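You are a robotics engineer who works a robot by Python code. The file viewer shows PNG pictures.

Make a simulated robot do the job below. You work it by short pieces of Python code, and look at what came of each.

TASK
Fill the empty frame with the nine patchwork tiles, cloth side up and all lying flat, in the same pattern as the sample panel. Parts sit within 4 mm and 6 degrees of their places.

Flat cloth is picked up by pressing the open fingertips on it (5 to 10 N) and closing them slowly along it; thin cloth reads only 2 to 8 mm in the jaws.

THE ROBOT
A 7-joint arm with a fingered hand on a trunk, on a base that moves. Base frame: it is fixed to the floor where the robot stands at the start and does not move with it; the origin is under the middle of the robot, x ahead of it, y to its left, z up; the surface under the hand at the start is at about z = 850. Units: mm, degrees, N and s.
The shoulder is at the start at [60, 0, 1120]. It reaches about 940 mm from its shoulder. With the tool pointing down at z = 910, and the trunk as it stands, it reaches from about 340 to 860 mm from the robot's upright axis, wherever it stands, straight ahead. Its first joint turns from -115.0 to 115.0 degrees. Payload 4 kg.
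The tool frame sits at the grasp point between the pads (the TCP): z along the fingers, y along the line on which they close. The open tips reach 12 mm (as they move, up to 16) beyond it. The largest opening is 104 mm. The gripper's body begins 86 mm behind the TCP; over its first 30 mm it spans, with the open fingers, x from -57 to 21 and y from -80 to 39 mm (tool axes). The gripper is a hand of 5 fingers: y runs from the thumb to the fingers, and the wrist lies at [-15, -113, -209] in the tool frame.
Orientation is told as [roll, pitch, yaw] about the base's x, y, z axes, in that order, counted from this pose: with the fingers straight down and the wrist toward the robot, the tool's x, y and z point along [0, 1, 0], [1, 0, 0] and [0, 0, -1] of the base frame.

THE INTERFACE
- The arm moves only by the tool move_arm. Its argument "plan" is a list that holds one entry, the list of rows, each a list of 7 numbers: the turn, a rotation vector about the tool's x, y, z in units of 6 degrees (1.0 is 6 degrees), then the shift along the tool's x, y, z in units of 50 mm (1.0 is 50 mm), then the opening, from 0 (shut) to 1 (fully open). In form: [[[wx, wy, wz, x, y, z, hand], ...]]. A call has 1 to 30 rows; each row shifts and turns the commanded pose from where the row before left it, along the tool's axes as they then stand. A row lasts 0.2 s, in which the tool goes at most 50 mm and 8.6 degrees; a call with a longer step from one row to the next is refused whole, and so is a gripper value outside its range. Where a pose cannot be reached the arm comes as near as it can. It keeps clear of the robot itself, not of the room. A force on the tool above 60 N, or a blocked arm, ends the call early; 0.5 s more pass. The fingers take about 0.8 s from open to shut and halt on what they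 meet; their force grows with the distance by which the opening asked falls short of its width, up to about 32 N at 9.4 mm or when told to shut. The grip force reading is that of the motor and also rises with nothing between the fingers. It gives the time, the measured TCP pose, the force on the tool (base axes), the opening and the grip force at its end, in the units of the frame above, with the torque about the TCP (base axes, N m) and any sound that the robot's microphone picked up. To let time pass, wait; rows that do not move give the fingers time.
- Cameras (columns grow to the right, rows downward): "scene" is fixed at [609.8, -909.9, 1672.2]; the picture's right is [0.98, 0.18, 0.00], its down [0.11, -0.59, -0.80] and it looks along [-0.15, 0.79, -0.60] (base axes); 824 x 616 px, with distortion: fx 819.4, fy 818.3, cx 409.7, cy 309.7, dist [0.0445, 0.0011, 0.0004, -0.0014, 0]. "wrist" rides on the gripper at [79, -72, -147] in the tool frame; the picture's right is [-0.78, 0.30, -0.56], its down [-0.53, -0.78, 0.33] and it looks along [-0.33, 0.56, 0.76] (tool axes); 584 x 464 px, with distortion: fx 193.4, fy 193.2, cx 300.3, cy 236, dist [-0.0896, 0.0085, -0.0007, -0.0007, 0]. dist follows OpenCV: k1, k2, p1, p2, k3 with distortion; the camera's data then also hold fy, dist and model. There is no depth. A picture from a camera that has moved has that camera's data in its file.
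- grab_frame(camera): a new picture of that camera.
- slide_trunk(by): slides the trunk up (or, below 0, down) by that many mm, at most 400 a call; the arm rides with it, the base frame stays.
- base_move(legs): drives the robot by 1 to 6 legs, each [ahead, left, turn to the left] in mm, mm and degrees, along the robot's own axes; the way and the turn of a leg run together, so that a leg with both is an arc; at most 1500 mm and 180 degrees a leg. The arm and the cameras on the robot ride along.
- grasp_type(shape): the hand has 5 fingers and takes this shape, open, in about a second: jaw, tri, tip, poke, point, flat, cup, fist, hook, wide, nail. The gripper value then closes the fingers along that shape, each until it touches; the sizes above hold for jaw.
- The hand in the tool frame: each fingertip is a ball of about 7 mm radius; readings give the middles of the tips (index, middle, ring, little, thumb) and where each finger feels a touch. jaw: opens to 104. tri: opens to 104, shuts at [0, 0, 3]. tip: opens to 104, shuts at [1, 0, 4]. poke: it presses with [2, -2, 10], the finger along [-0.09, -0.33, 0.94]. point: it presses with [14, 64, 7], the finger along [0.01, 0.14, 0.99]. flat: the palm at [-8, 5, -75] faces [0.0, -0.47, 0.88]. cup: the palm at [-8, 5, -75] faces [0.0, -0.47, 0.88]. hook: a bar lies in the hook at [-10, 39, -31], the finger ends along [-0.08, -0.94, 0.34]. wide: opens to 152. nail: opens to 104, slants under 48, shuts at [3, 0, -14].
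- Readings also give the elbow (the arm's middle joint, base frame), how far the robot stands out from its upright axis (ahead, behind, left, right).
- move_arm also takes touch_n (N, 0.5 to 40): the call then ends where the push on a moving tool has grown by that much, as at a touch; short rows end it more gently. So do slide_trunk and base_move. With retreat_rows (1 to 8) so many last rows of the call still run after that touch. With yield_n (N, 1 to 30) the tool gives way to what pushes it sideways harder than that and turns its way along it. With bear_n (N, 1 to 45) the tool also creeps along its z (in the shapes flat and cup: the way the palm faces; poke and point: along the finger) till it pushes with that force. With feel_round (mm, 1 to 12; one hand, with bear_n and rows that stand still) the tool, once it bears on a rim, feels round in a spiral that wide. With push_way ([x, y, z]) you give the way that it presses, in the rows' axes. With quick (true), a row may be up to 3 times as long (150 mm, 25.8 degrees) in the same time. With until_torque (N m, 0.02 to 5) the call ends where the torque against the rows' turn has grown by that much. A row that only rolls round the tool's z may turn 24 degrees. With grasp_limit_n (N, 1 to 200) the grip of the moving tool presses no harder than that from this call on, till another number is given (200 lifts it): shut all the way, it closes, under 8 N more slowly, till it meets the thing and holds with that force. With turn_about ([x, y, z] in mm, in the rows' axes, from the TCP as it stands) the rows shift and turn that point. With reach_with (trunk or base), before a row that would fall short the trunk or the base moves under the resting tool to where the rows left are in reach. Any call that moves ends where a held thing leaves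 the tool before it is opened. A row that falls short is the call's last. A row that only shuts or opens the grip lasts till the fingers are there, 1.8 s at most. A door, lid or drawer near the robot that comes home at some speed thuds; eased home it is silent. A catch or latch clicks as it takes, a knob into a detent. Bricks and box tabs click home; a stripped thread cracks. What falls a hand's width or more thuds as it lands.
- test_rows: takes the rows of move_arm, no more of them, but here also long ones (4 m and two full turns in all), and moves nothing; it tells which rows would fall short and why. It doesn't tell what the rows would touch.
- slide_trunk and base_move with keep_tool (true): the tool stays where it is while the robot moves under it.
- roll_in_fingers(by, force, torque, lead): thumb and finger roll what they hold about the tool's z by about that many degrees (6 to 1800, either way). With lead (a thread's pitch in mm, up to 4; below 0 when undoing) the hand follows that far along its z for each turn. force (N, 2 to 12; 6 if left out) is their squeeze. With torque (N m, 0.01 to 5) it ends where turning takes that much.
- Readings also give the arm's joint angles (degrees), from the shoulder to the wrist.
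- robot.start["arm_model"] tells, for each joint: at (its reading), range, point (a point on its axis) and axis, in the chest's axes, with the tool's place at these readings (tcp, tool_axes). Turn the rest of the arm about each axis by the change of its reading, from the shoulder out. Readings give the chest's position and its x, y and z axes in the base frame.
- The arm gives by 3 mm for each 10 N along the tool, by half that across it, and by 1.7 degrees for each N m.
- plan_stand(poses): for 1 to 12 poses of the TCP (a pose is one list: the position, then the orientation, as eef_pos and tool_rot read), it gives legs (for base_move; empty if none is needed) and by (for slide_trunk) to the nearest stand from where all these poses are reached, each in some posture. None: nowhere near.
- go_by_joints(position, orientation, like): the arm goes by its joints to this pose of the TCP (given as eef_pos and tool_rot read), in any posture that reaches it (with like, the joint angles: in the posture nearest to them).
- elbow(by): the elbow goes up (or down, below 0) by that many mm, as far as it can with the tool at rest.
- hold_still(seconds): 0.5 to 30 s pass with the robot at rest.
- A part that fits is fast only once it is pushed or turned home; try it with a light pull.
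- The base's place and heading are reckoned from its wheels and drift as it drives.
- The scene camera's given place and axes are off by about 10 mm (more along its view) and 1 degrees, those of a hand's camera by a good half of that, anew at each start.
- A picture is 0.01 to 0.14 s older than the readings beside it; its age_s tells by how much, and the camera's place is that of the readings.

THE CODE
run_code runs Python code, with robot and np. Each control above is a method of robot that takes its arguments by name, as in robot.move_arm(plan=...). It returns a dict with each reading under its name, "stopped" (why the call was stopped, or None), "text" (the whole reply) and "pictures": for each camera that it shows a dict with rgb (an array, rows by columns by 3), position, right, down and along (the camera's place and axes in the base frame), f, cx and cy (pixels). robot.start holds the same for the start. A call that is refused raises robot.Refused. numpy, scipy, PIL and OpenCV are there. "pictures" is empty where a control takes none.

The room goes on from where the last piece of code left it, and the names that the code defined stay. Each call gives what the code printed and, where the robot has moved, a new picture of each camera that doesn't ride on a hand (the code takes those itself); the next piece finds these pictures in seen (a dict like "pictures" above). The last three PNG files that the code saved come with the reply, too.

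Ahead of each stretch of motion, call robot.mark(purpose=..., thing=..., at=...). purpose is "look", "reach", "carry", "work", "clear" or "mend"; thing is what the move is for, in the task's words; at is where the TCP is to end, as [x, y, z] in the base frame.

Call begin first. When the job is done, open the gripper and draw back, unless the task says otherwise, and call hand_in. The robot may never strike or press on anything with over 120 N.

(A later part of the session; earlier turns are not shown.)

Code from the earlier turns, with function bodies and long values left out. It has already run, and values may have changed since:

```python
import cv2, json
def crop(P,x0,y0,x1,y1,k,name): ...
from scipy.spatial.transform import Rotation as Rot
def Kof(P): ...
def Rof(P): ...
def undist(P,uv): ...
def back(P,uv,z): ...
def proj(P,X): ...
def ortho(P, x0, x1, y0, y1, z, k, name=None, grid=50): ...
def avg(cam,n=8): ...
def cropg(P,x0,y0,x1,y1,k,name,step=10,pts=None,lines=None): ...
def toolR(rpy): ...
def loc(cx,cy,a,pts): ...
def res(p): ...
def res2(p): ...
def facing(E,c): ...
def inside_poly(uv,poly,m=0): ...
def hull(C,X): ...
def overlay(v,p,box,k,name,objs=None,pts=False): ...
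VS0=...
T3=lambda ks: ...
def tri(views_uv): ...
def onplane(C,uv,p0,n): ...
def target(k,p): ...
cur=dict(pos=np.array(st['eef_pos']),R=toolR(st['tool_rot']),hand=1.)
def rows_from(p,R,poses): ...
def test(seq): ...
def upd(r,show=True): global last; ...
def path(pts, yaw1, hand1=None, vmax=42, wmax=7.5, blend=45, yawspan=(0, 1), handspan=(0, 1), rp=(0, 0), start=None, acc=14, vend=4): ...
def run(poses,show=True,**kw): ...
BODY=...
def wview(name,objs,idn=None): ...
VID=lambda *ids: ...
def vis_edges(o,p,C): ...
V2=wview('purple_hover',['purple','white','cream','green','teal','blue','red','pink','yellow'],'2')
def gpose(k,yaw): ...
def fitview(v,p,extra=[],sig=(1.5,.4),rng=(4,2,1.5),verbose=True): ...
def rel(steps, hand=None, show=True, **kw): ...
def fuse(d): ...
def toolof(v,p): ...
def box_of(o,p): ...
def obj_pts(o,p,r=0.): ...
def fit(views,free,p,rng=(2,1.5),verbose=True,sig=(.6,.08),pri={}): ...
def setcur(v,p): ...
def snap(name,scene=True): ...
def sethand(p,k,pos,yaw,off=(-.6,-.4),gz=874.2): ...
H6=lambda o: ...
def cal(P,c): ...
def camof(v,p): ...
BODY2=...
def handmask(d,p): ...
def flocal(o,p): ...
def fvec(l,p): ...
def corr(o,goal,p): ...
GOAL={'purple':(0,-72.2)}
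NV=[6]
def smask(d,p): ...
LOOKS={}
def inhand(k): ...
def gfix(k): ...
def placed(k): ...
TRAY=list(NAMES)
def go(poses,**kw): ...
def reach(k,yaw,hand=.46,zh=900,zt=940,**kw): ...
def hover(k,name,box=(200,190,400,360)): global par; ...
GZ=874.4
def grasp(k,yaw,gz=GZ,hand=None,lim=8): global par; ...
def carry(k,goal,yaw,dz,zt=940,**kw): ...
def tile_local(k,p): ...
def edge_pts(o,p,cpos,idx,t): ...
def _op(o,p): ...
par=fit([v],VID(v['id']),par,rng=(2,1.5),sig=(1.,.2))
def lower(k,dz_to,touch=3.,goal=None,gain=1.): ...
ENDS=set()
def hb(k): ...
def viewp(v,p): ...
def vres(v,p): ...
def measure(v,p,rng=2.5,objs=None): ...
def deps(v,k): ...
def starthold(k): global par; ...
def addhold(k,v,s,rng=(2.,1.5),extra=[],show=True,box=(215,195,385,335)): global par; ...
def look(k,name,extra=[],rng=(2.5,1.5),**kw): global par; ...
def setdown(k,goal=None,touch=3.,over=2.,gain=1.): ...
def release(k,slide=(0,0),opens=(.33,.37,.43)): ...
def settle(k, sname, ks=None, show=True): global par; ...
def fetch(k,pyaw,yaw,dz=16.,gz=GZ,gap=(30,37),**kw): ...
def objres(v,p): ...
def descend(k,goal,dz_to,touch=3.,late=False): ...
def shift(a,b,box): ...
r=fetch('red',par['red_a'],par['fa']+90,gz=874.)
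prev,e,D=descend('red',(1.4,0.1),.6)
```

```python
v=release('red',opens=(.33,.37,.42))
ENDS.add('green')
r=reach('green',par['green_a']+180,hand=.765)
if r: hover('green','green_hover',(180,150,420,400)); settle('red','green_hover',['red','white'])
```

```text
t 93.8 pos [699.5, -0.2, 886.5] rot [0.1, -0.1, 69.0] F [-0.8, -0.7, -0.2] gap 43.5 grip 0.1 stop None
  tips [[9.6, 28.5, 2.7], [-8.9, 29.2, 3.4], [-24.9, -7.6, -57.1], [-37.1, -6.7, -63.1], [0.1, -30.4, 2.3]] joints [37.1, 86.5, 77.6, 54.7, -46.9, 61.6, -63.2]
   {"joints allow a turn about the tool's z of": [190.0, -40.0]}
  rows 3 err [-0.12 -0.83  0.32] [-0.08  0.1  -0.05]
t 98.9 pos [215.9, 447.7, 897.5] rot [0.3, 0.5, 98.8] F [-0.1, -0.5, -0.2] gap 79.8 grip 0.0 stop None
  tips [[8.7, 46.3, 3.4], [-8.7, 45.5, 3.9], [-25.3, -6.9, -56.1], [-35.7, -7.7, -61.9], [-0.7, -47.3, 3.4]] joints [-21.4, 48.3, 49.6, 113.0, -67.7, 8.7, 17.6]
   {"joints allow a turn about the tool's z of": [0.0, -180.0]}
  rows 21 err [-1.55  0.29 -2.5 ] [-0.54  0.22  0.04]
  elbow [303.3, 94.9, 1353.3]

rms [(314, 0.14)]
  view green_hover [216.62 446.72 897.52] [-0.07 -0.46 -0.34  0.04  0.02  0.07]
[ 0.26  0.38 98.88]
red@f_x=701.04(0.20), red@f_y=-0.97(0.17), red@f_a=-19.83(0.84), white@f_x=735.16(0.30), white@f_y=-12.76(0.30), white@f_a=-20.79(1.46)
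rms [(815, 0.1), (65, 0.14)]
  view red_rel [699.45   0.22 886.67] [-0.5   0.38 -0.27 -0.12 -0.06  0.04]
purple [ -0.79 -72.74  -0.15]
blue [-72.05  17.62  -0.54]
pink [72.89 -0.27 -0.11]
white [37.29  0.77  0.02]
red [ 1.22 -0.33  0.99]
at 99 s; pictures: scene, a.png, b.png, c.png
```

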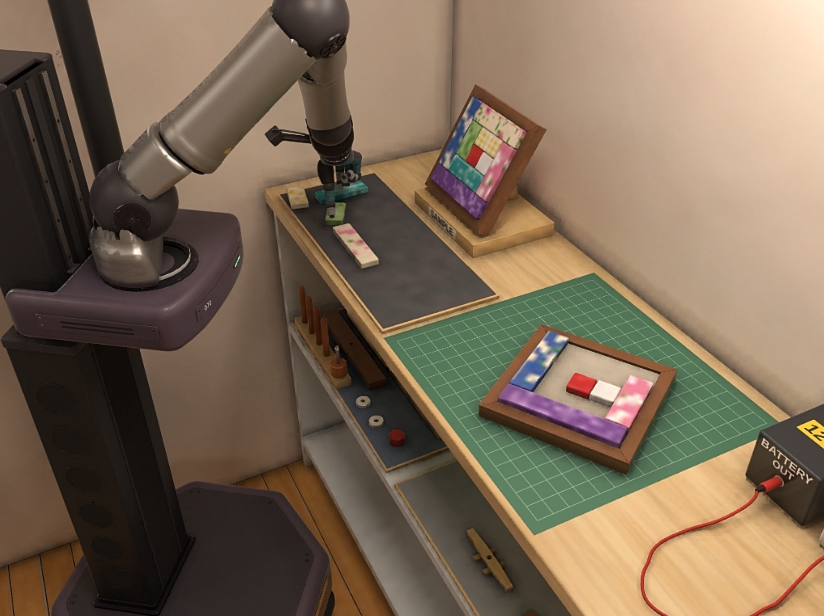

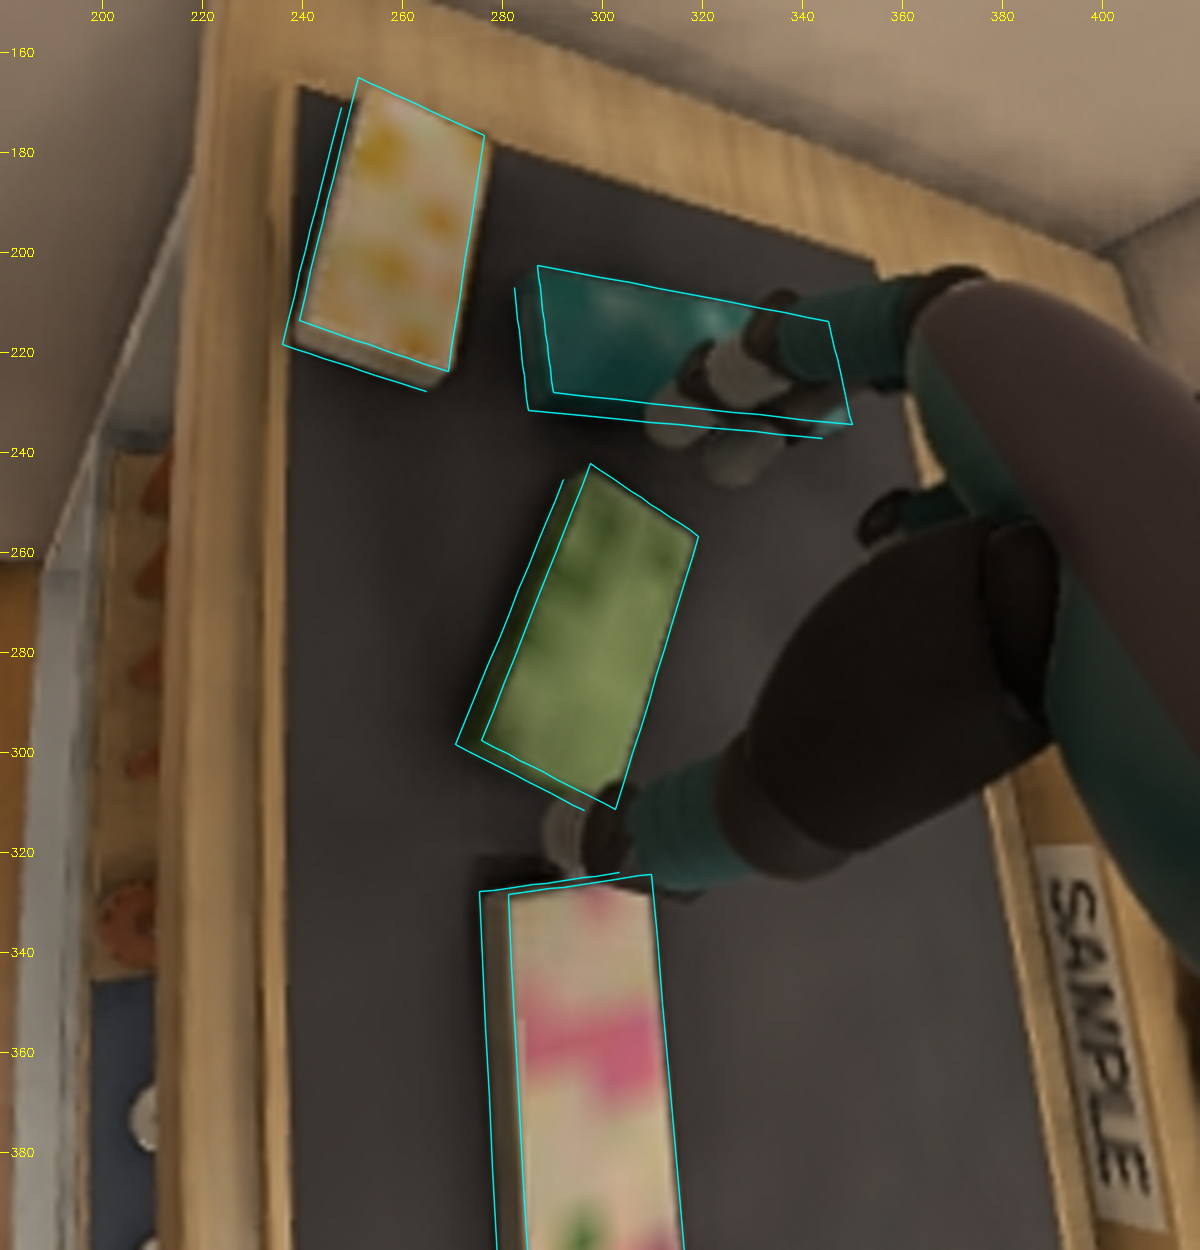

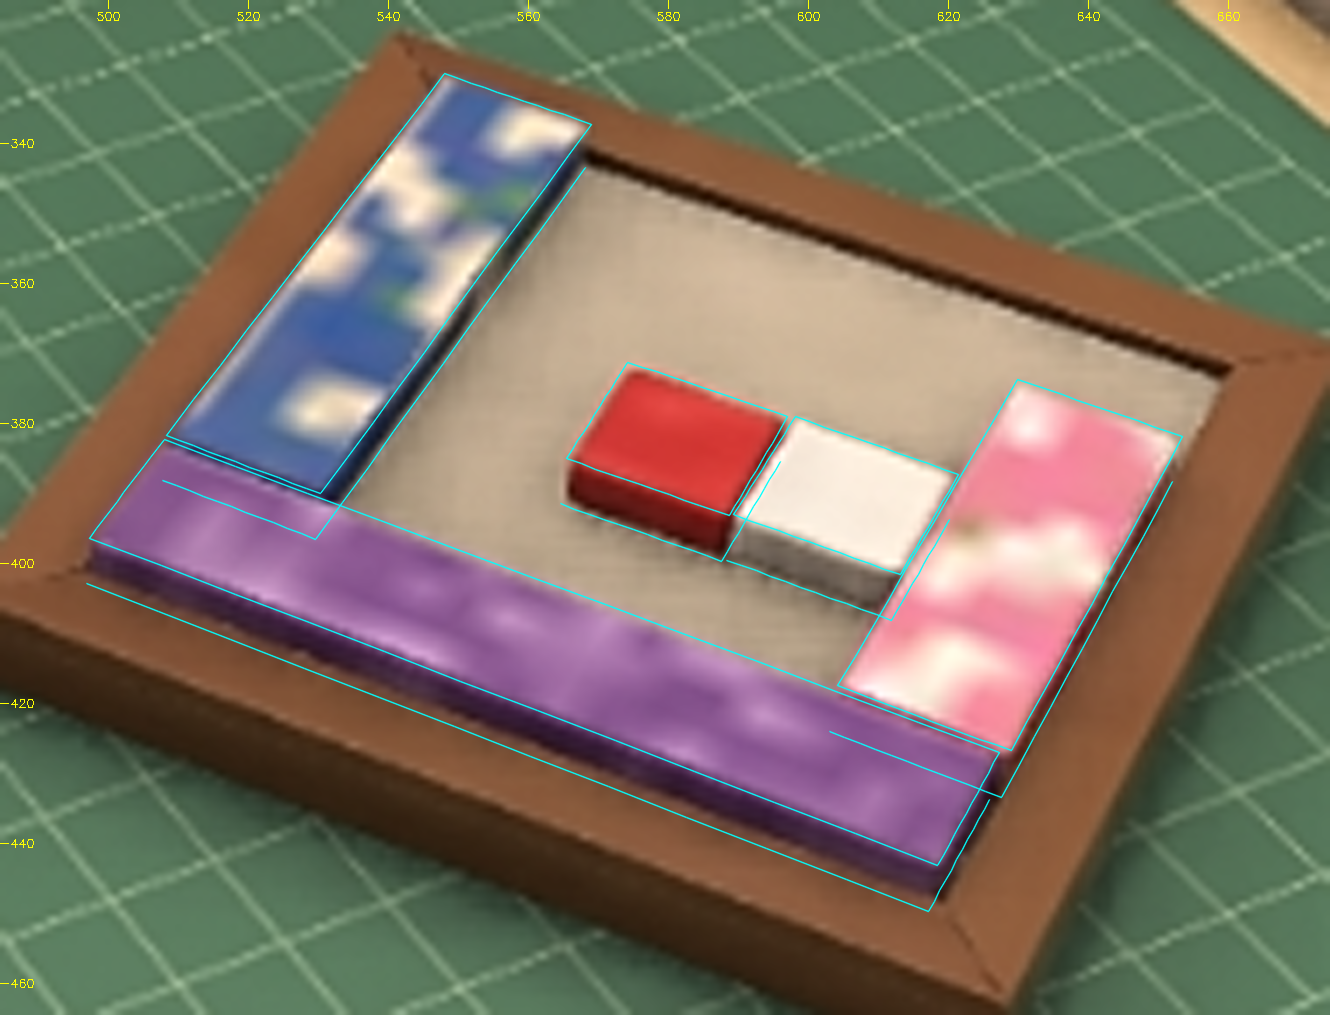

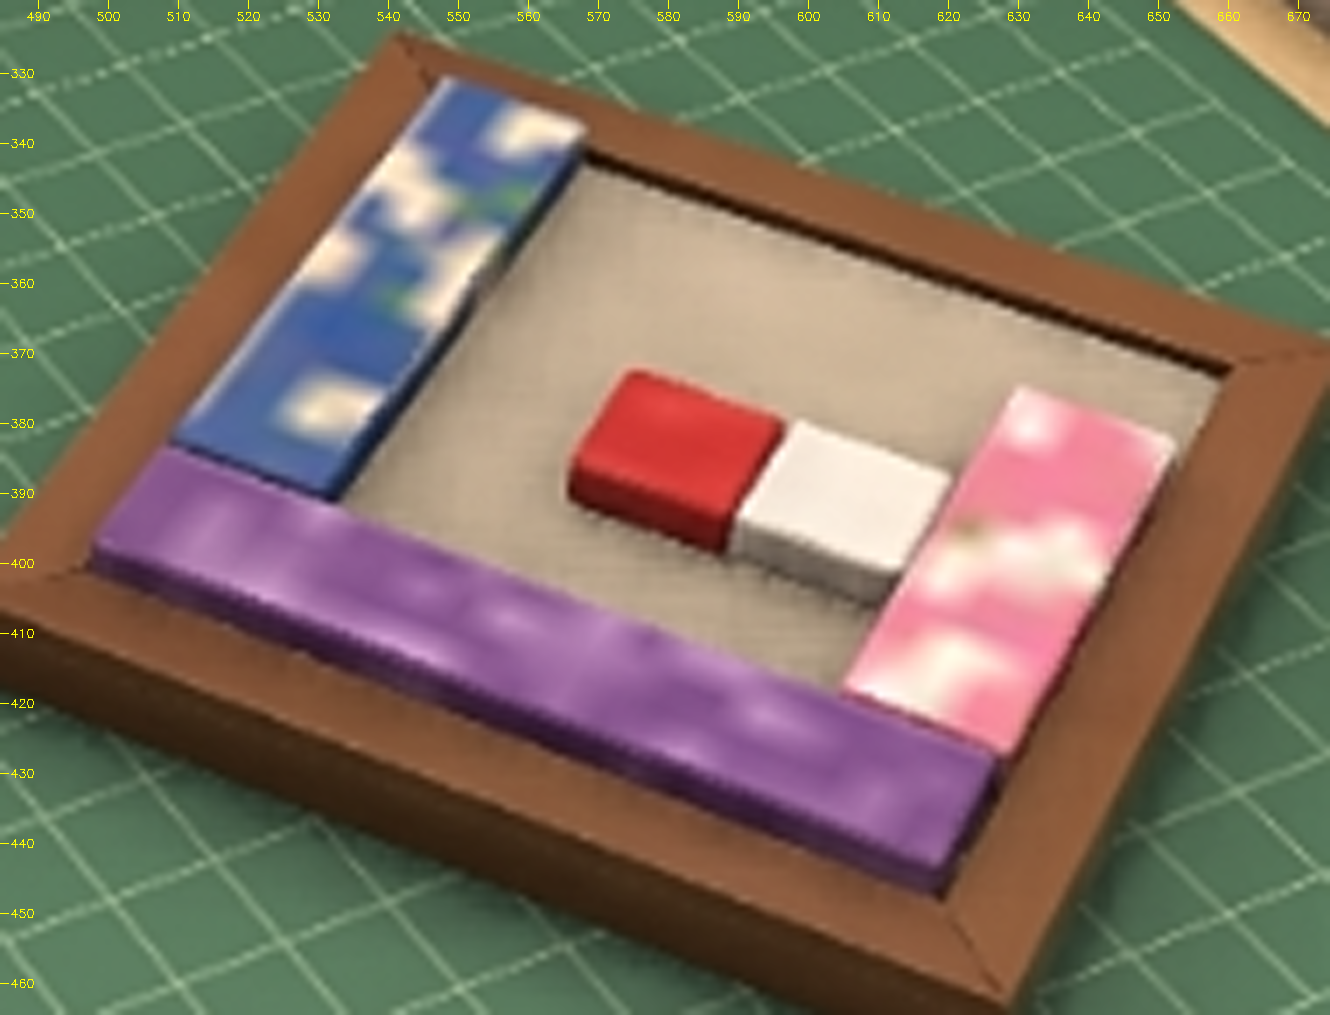

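```python
vg=LOOKS['green_hover'][0]
par=fit([vg,VS0,V2],T3(['yellow'])+VID(vg['id']),par,rng=(2.5,1.5),sig=(1.,.2)); setcur(vg,par)
GOFF={'green':(.7,-.4)}
def gpose(k,yaw):
    R=toolR([0,0,yaw]); o=GOFF.get(k,(-.6,-.4)); c=np.array([par[k+'_x'],par[k+'_y'],0])-R@np.array([o[0],o[1],0]); return c,R
def grasp(k,yaw,gz=GZ,hand=None,lim=8,cmd=None,touch=None):
    global par
    if cmd is not None: cur['pos']=cur['pos']+.4*(np.array(cmd)-cur['pos'])
    c,R=gpose(k,yaw); p0=cur['pos'].copy(); t=np.array([c[0],c[1],gz]); h=cur['hand'] if hand is None else hand
    poses=[]
    for a,b in ((.45,.15),(.85,.42),(1,.7),(1,.9),(1,1)):
        q=p0+(t-p0)*[a,a,b]; Q=Rot.from_rotvec(a*Rot.from_matrix(R@cur['R'].T).as_rotvec()).as_matrix()@cur['R']
        poses.append((q,Q,cur['hand']+(h-cur['hand'])*a))
    if touch:
        r=run(poses,touch_n=touch)
        if r['stopped']: return r
        cur['pos'],cur['R']=t.copy(),R.copy(); r=run([(t,R,0.)],grasp_limit_n=lim)
    else: r=run(poses+[(t,R,h),(t,R,0.)],grasp_limit_n=lim)
    d=snap(k+'_grip'); 
    NV[0]+=1; v=wview(k+'_grip',['mat','grid']+[q for q in TRAY if q!=k],str(NV[0])); v['occ']=['frame',k]
    par=fit([v],VID(v['id']),par,rng=(3,1.5),sig=(.7,.12)); setcur(v,par); LOOKS[k+'_grip']=(v,None)
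    return r
def fetch(k,pyaw,yaw,dz=16.,gz=GZ,gap=(29,37),**kw):
    r=grasp(k,pyaw,gz=gz,**kw)
    if r['stopped'] or not(gap[0]<r['finger_gap']<gap[1]) or sum(t is not None for t in r.get('touch',[]))<3: print('CHECK GRIP'); return None
    starthold(k); return carry(k,GOAL[k],yaw,dz)
def handmask(d,p):
    C=cal(d['w'],[p.get(f'w{i}',0.) for i in range(11)]); T=d['pos']+d['tips']@d['R'].T; uv=proj(C,T)
    circ=lambda c,r:[(c[0]+r*np.cos(a),c[1]+r*np.sin(a)) for a in np.linspace(0,6.28,16)]
    H=lambda pts:cv2.convexHull(np.array(pts,np.float32))[:,0]
    o=(uv[4][1]-291.5)
    return [BODY2 if o<3 else BODY,H(circ(uv[0],6.5)+circ(uv[1],6.5)+circ((333,222-o*.3),9)+circ((372,215),13)+circ((345,238),7)),H(circ(uv[4],8)+circ(uv[4]+[7,5],10)+circ((338-o*.3,303+o*.55),15))]
GOAL['green']=(-35.4,18.1)
c,_=gpose('green',par['green_a']+180)
r=fetch('green',par['green_a']+180,par['fa']+90,gz=874.,gap=(64,74),cmd=[217.45,447.41,900],touch=4.)
if r: look('green','green_over',box=(235,195,395,335))
```

```text
yellow_x=124.16(0.08), yellow_y=497.53(0.09), yellow_a=114.07(0.27)
rms [(324, 0.2), (1358, 0.1), (913, 0.15)]
  view green_hover [216.39 446.31 897.99] [-0.3  -0.86  0.14 -0.    0.09  0.16]
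t 100.5 pos [218.3, 449.2, 873.3] rot [0.0, -0.1, 98.7] F [0.3, -0.3, 0.0] gap 79.8 grip 0.0 stop None
  tips [[8.7, 46.3, 3.4], [-8.7, 45.5, 3.9], [-25.3, -6.9, -56.1], [-35.7, -7.7, -61.9], [-0.7, -47.3, 3.4]] joints [-29.9, 46.9, 37.7, 112.7, -69.6, 0.0, 21.9]
   {"joints allow a turn about the tool's z of": [0.0, 0.0]}
  rows 5 err [-0.4   1.34 -0.7 ] [ 0.1   0.02 -0.06]
t 102.2 pos [218.5, 449.0, 873.3] rot [-0.1, -0.1, 98.7] F [-0.1, -0.3, -0.3] gap 66.5 grip 8.2 stop None
  tips [[8.4, 40.2, 3.7], [-9.1, 39.9, 3.7], [-24.4, -7.6, -62.2], [-36.6, -7.8, -66.8], [0.1, -41.8, 2.9]] joints [-29.9, 46.8, 37.6, 112.7, -69.6, 0.0, 21.9]
   {'mean force': [0.0, 0.06, -0.09], 'touch': [[7.5, 35.0, 4.2], [-9.2, 35.0, 4.1], None, None, [0.3, -37.0, 3.5]], "joints allow a turn about the tool's z of": [0.0, 0.0]}
  rows 1 err [-0.2   1.14 -0.7 ] [ 0.11 -0.08 -0.06]

rms [(256, 0.23)]
  view green_grip [218.32 447.68 873.58] [-0.83 -1.23 -0.54 -0.07  0.03  0.22]
in hand from tray [ 0.32 -0.29  7.15] [0.11 0.13 0.29]
t 107.5 pos [671.9, 27.2, 901.3] rot [0.1, -0.3, 69.1] F [-0.9, 0.7, -0.6] gap 66.3 grip 7.6 stop None
  tips [[8.4, 40.2, 3.7], [-9.1, 39.9, 3.7], [-25.0, -4.1, -66.2], [-36.6, -4.6, -71.2], [0.1, -41.8, 2.9]] joints [40.2, 83.2, 76.9, 65.6, -47.3, 56.8, -57.0]
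   {'touch': [[8.0, 34.4, 4.0], [-9.2, 34.9, 4.9], None, None, [-0.2, -37.4, 3.0]], "joints allow a turn about the tool's z of": [210.0, -60.0]}
  rows 22 err [-2.05 -2.71 -0.3 ] [ 0.32 -0.01 -0.09]
  elbow [323.8, -222.7, 1162.9]
hgreen0=0.35(0.20), hgreen1=-1.13(0.31), hgreen2=7.29(0.32), hgreen3=0.01(0.68), hgreen4=0.05(0.35), hgreen5=0.09(0.40), hgreen6=0.11(0.21)
rms [(66, 0.29), (687, 0.09), (2, 0.18)]
  view green_over [671.62  27.1  900.94] [-0.79 -0.01 -1.15 -0.02  0.03 -0.01]
dz 15.49 local [-36.61  14.37  -0.24] tilt -0.01 -0.37
at 108 s; pictures: scene, a.png, b.png
```

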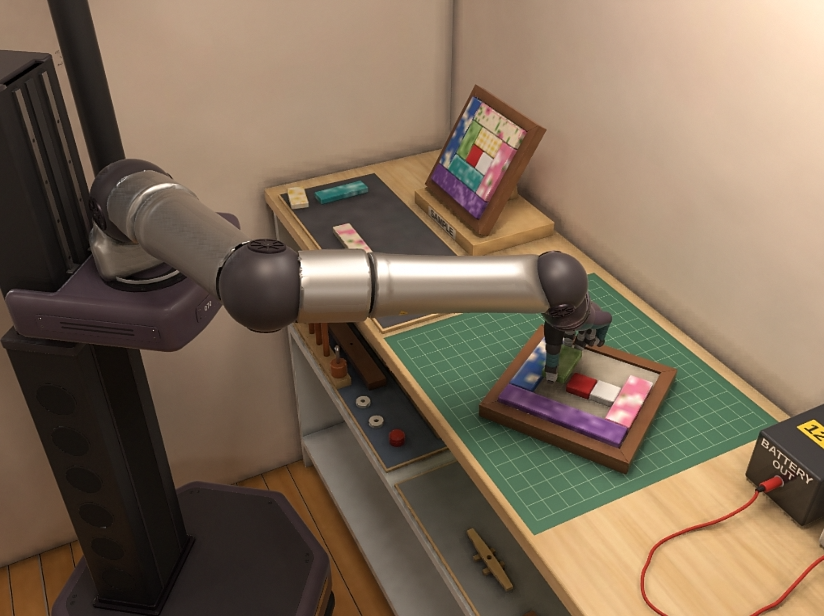

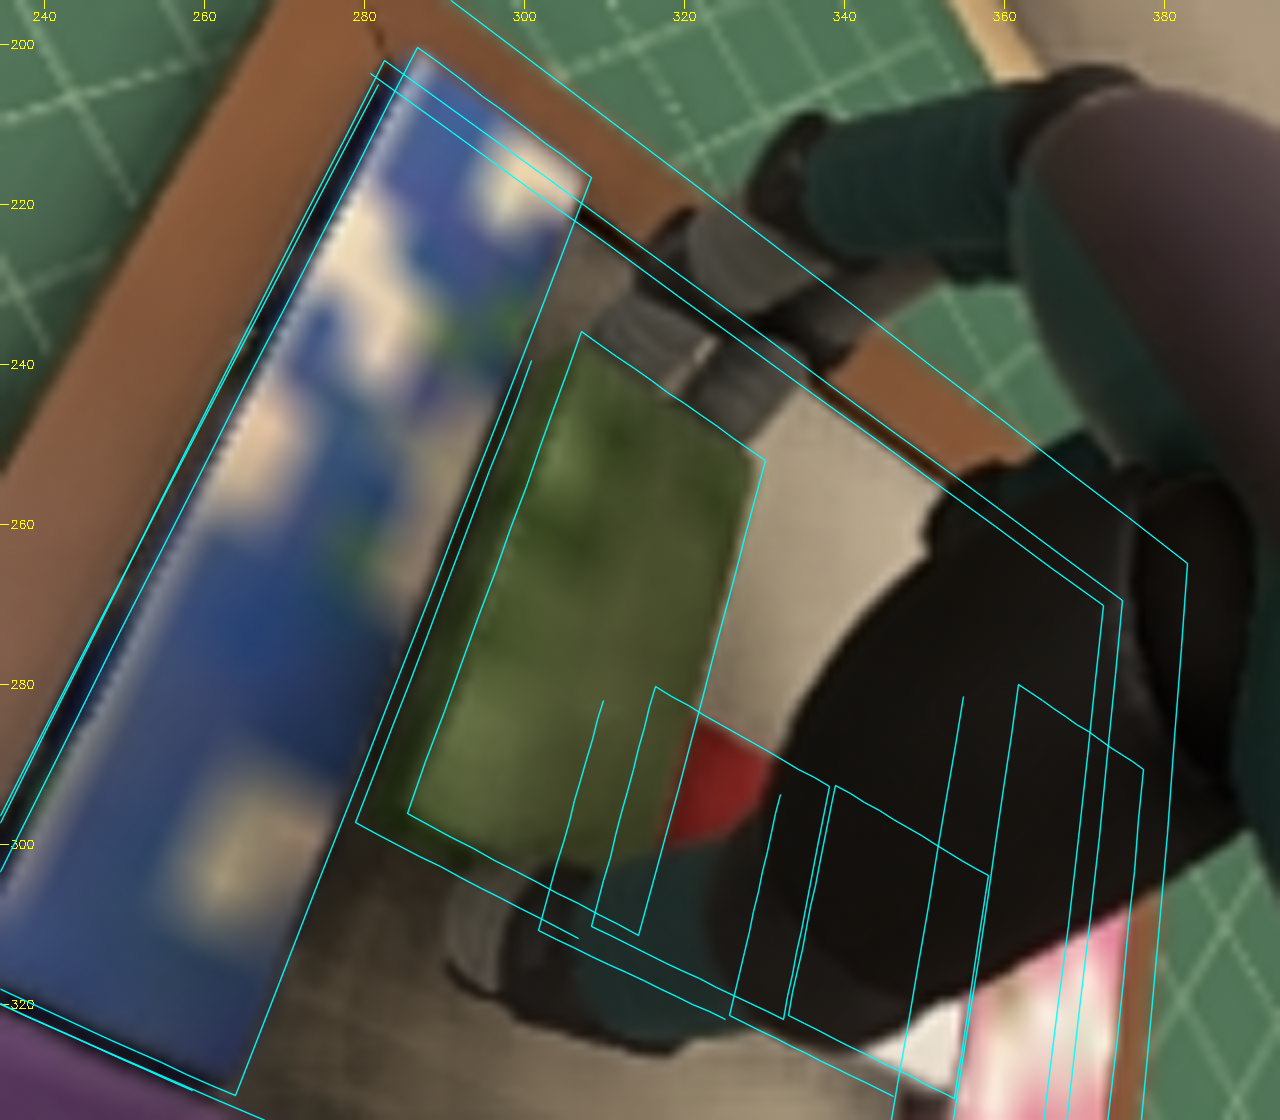

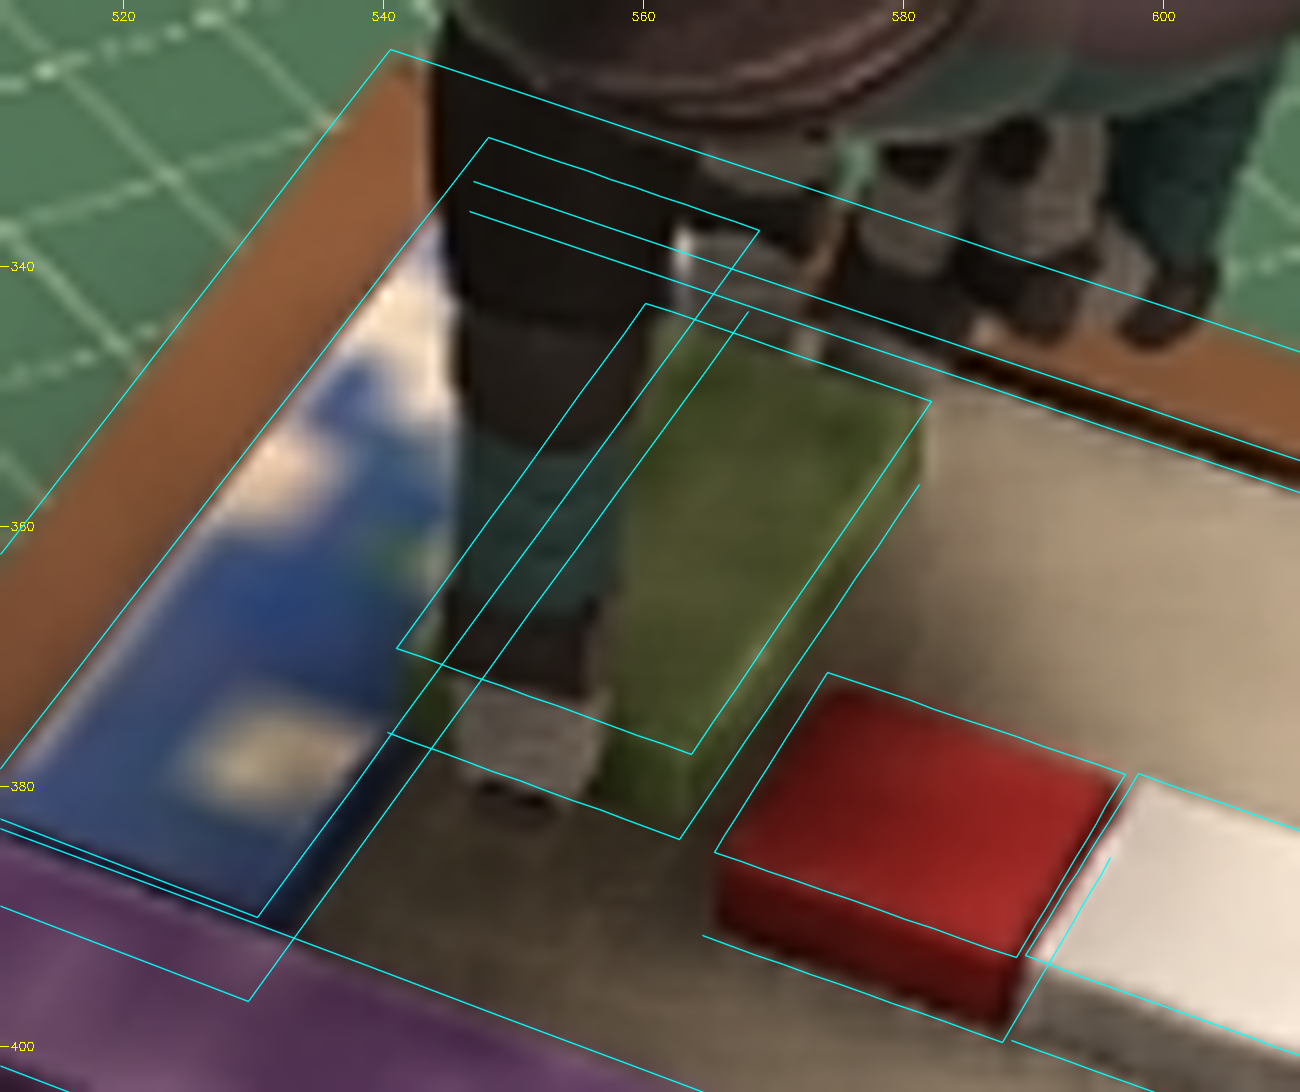

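```python
def nudge(k,goal,dz_to,gain=1.,touch=3.,n=3):
    o=k+'@h'; e=corr(o,goal,par)*[gain,gain,1]; D=par[o+'_dz']-dz_to; prev=cur['pos'].copy()
    a=[.45,.35,.2] if n==3 else [.6,.4]
    r=rel([(e[0]*x,e[1]*x,-D/n,e[2]*x) for x in a],hand=0.,touch_n=touch); return prev,e,D
GOAL['green']=(-35.3,18.1)
prev,e,D=nudge('green',GOAL['green'],13.8,gain=.75)
look('green','green_over2',box=(235,195,395,335)); print('moved',cur['pos']-prev,'asked',e,D)
```

```text
green@h local [-36.61  14.37  -0.24] error to fix [1.31 3.73 0.24]
t 108.6 pos [673.3, 31.1, 898.5] rot [0.0, -0.3, 69.1] F [-0.4, 0.0, -0.3] gap 66.3 grip 7.2 stop None
  tips [[9.0, 39.5, 5.0], [-9.1, 39.9, 3.7], [-25.0, -4.1, -66.2], [-36.6, -4.6, -71.2], [0.1, -41.8, 2.9]] joints [39.8, 83.6, 77.6, 65.2, -48.2, 57.1, -56.5]
   {'touch': [[9.8, 34.7, 4.0], [-9.1, 34.6, 3.6], None, None, [0.2, -36.6, 2.3]], "joints allow a turn about the tool's z of": [200.0, -60.0]}
  rows 3 err [-0.23  1.73 -0.75] [-0.05  0.08 -0.17]
hgreen0=0.37(0.19), hgreen1=-1.14(0.27), hgreen2=7.29(0.31), hgreen3=0.02(0.65), hgreen4=-0.03(0.34), hgreen5=0.13(0.39), hgreen6=0.13(0.20)
rms [(66, 0.28), (681, 0.09), (2, 0.18), (673, 0.09), (2, 0.22)]
  view green_over2 [673.33  30.1  899.05] [-0.49  0.   -0.1   0.03  0.02  0.01]
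dz 13.6 local [-36.09  17.76  -0.26] tilt -0.13 -0.32
moved [ 1.7  3.  -1.9] asked [1.91 2.27 0.24] 1.694514369761304
at 109 s; pictures: scene, a.png, b.png
```

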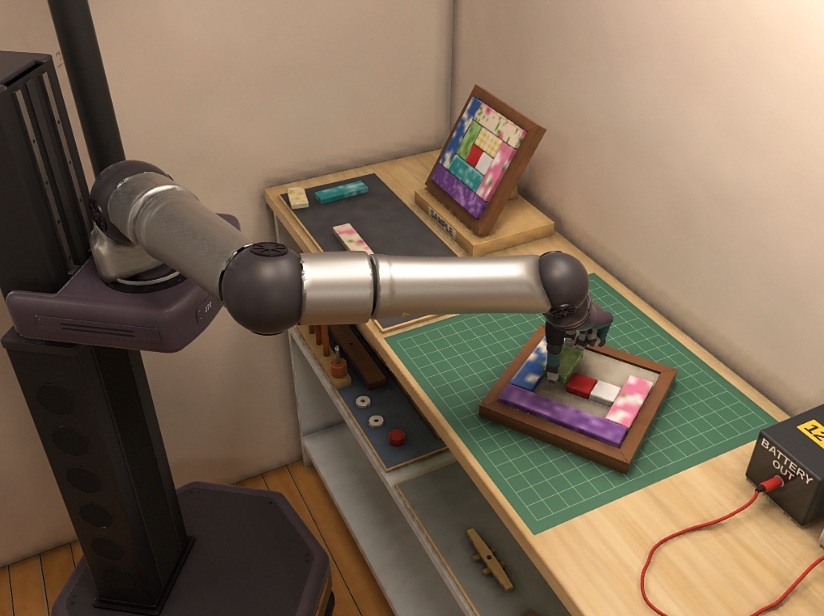

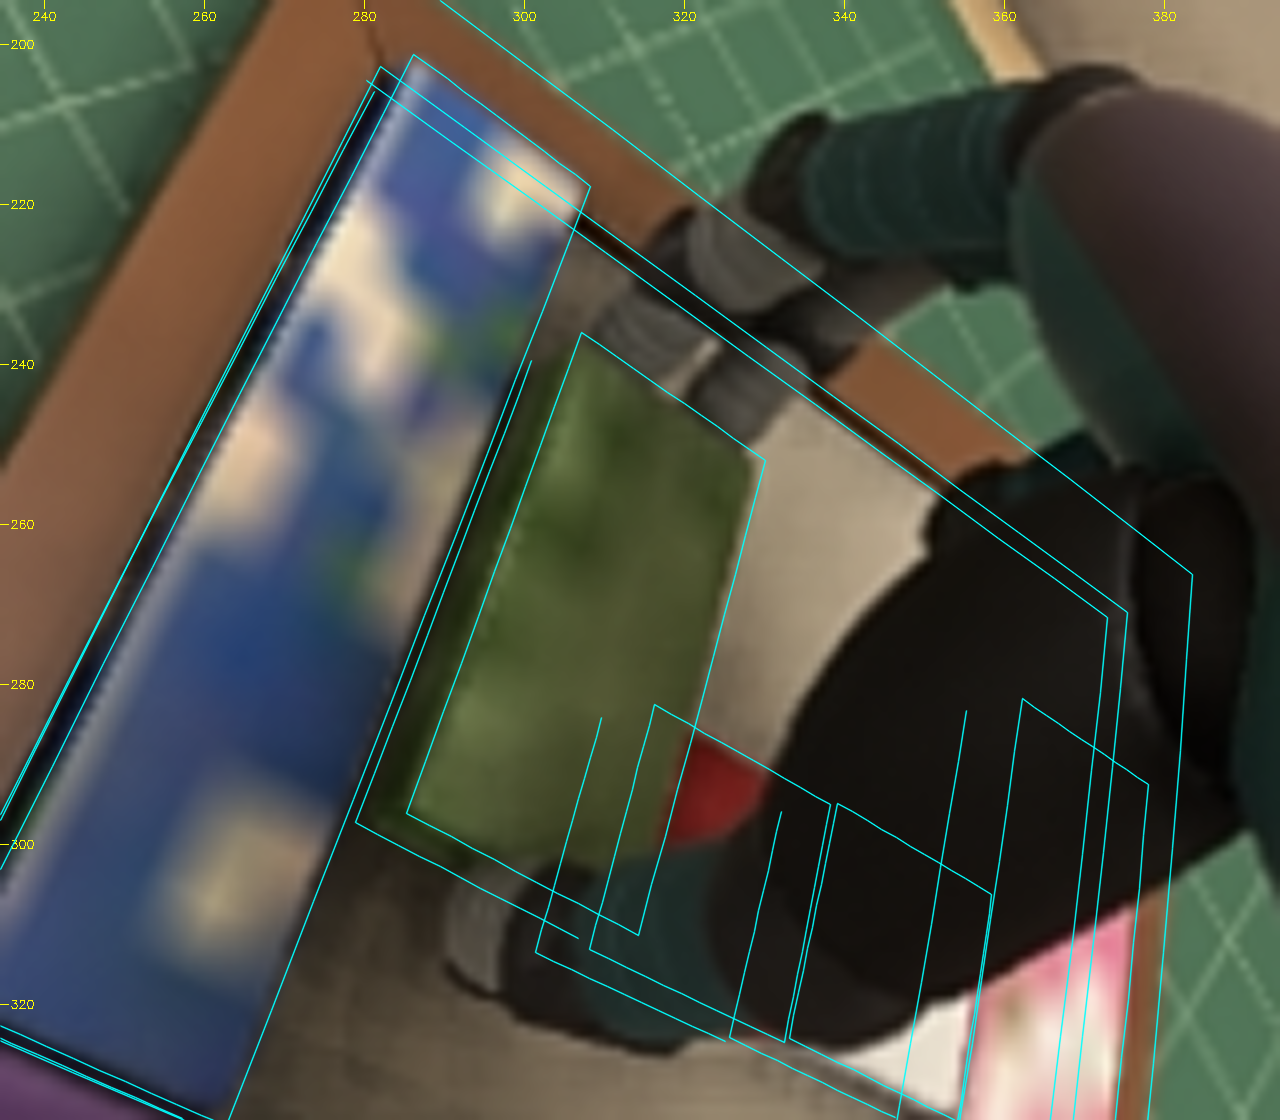

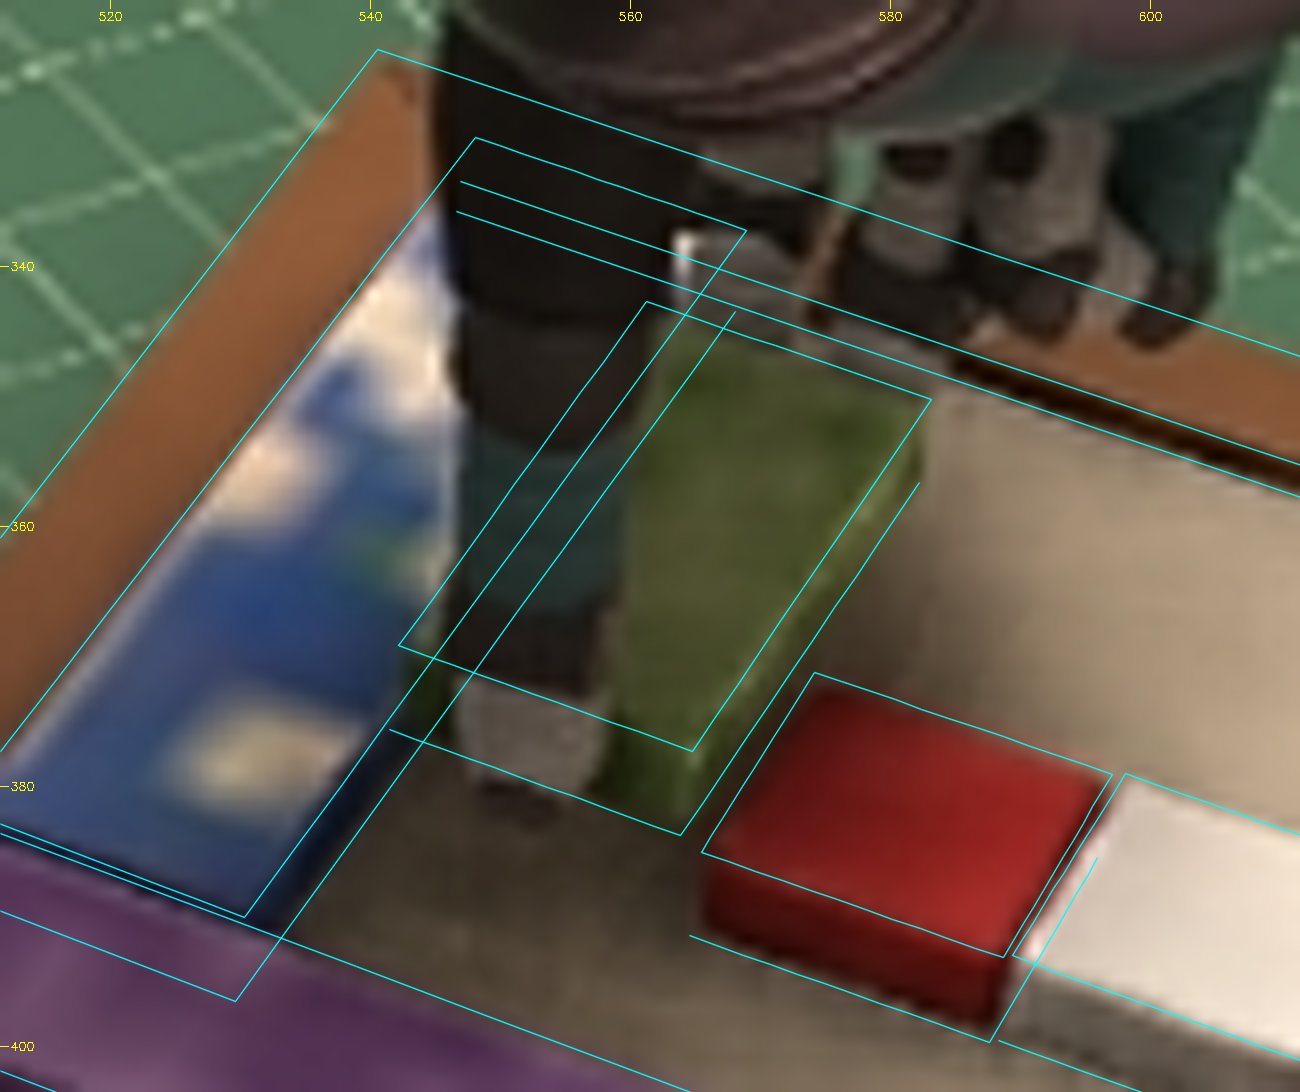

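```python
def insert(k,goal,dz_to,gain=1.,touch=3.,slow=4):
    o=k+'@h'; e=corr(o,goal,par)*[gain,gain,1]; D=par[o+'_dz']-dz_to; prev=cur['pos'].copy()
    steps=[(e[0]*.65,e[1]*.65,0,e[2]*.65),(e[0]*.35,e[1]*.35,-.3,e[2]*.35)]+[(0,0,-1.,0)]*slow; rest=D-.3-slow
    if rest>0: n=int(np.ceil(rest/2.)); steps+=[(0,0,-rest/n,0)]*n
    r=rel(steps,hand=0.,touch_n=touch); print(r['moment']); return prev,e,D
prev,e,D=insert('green',(-35.4,17.9),1.4)
look('green','green_low',box=(235,195,395,335)); print('moved',cur['pos']-prev,'asked',e,D)
```

```text
green@h local [-36.09  17.76  -0.26] error to fix [0.69 0.14 0.26]
t 111.2 pos [673.0, 29.2, 886.6] rot [0.1, -0.3, 69.1] F [0.5, 0.6, -0.5] gap 66.3 grip 7.9 stop None
  tips [[9.0, 39.5, 5.0], [-9.1, 39.9, 3.7], [-25.0, -4.1, -66.2], [-36.6, -4.6, -71.2], [0.1, -41.8, 2.9]] joints [39.8, 84.6, 76.9, 65.1, -48.5, 56.3, -57.1]
   {'touch': [[8.5, 34.5, 4.0], [-9.0, 34.9, 4.1], None, None, [-0.6, -37.3, 3.2]], "joints allow a turn about the tool's z of": [210.0, -60.0]}
  rows 10 err [-1.02 -0.78 -0.25] [ 0.03  0.21 -0.22]
[0.0, 0.03, 0.0]
hgreen0=0.30(0.19), hgreen1=-1.11(0.27), hgreen2=7.34(0.30), hgreen3=0.10(0.63), hgreen4=0.01(0.33), hgreen5=0.06(0.38), hgreen6=0.09(0.20)
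rms [(65, 0.3), (679, 0.09), (2, 0.2), (671, 0.09), (2, 0.23), (643, 0.09), (4, 0.5)]
  view green_low [672.98  29.2  886.58] [ 0.19 -0.18  0.13 -0.1  -0.03  0.02]
dz 1.08 local [-36.02  16.84  -0.22] tilt -0.07 -0.24
moved [ -0.34  -0.9  -12.47] asked [ 0.7  -0.12  0.26] 12.197229809023247
at 111 s; pictures: scene, a.png, b.png
```

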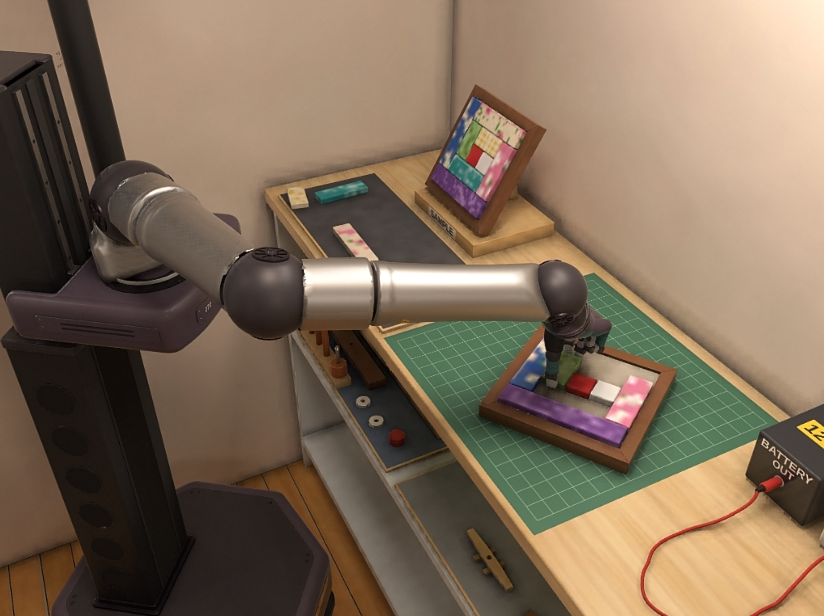

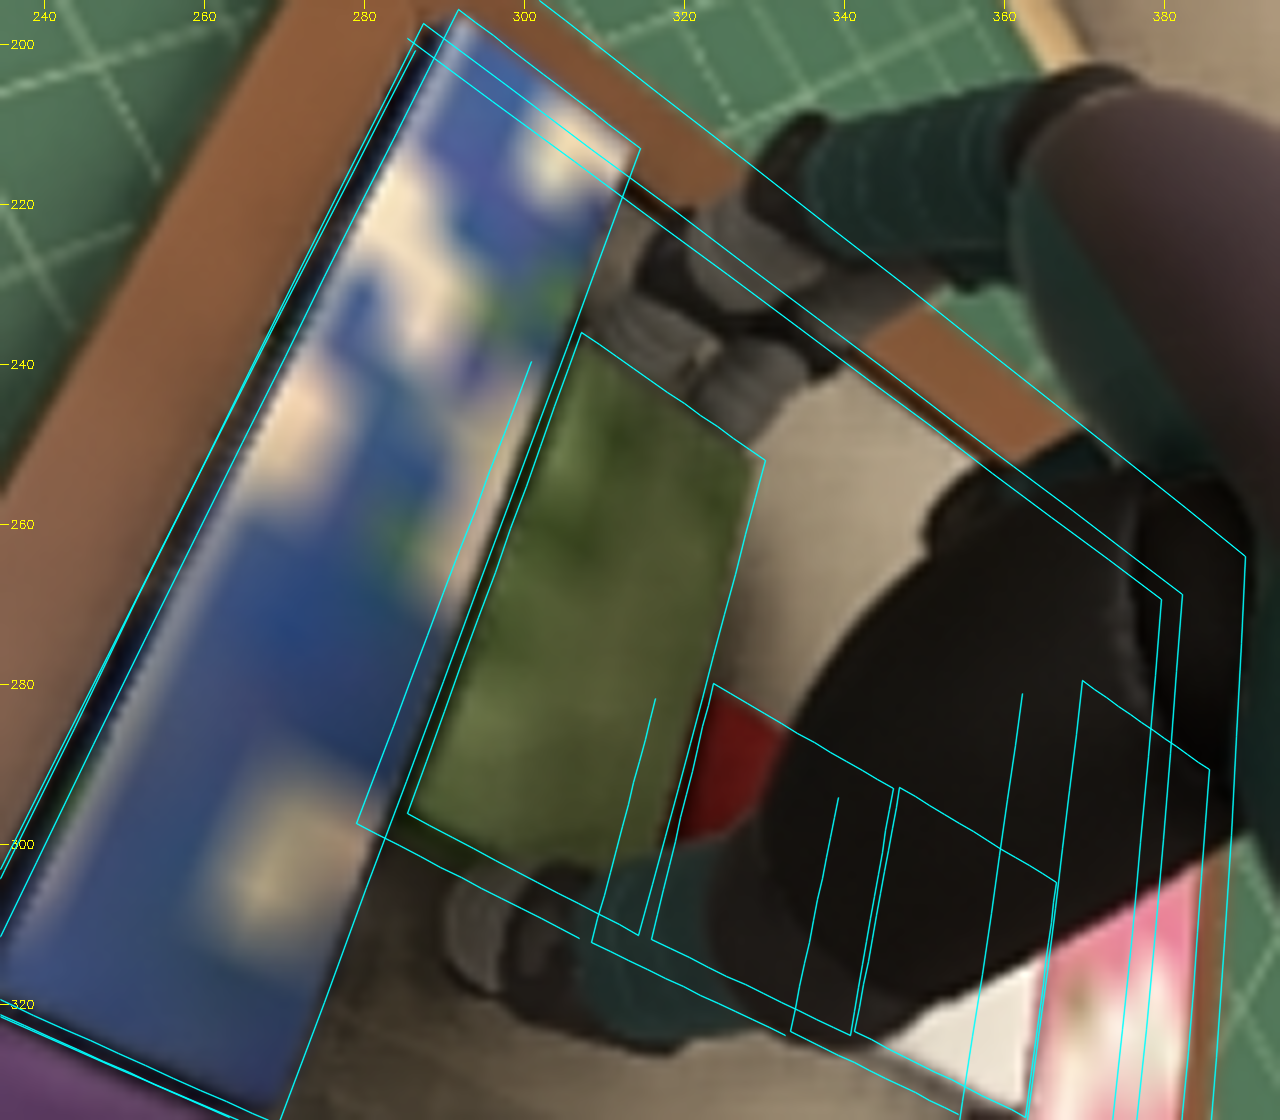

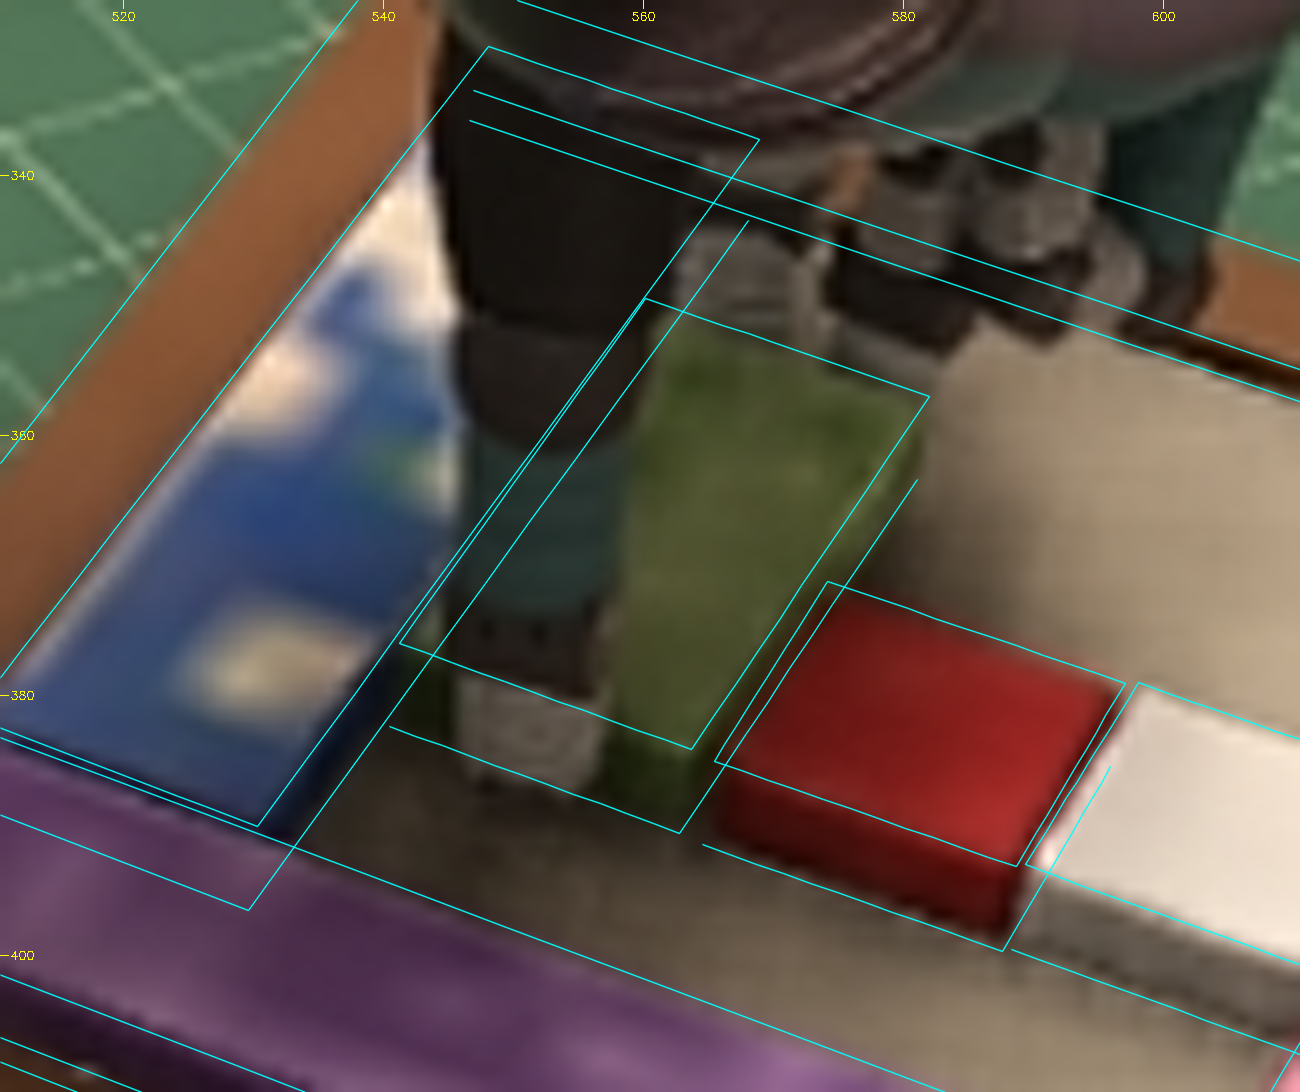

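```python
prev,e,D=nudge('green',(-37.0,17.9),.5)
look('green','green_down',box=(235,195,395,335)); print('moved',cur['pos']-prev,'asked',e,D)
```

```text
green@h local [-36.02  16.84  -0.22] error to fix [-0.98  1.06  0.22]
t 112.2 pos [673.8, 30.1, 887.0] rot [0.1, -0.4, 69.5] F [0.3, 0.1, 0.8] gap 66.3 grip 7.8 stop None
  tips [[9.0, 39.5, 5.0], [-7.9, 40.3, 3.9], [-25.0, -4.1, -66.2], [-36.6, -4.6, -71.2], [0.1, -41.8, 2.9]] joints [39.5, 84.7, 76.9, 64.9, -48.4, 56.5, -57.5]
   {'touch': [[9.6, 34.5, 4.3], [-8.1, 35.0, 3.8], None, None, [-0.2, -36.5, 3.0]], "joints allow a turn about the tool's z of": [210.0, -60.0]}
  rows 3 err [ 1.35 -0.44  1.  ] [0.12 0.15 0.25]
hgreen0=0.27(0.19), hgreen1=-1.10(0.27), hgreen2=7.41(0.29), hgreen3=0.21(0.61), hgreen4=0.07(0.33), hgreen5=0.04(0.38), hgreen6=0.12(0.19)
rms [(65, 0.32), (680, 0.09), (2, 0.2), (670, 0.09), (3, 0.29), (640, 0.09), (4, 0.5), (636, 0.08), (3, 0.51)]
  view green_down [672.8   30.8  886.32] [-0.65  0.43 -0.06 -0.08  0.    0.04]
dz 0.75 local [-36.73  18.28   0.25] tilt 0.0 -0.14
moved [-0.18  1.6  -0.26] asked [-0.54  1.34  0.22] 0.5787937212737688
at 112 s; pictures: scene, a.png, b.png
```

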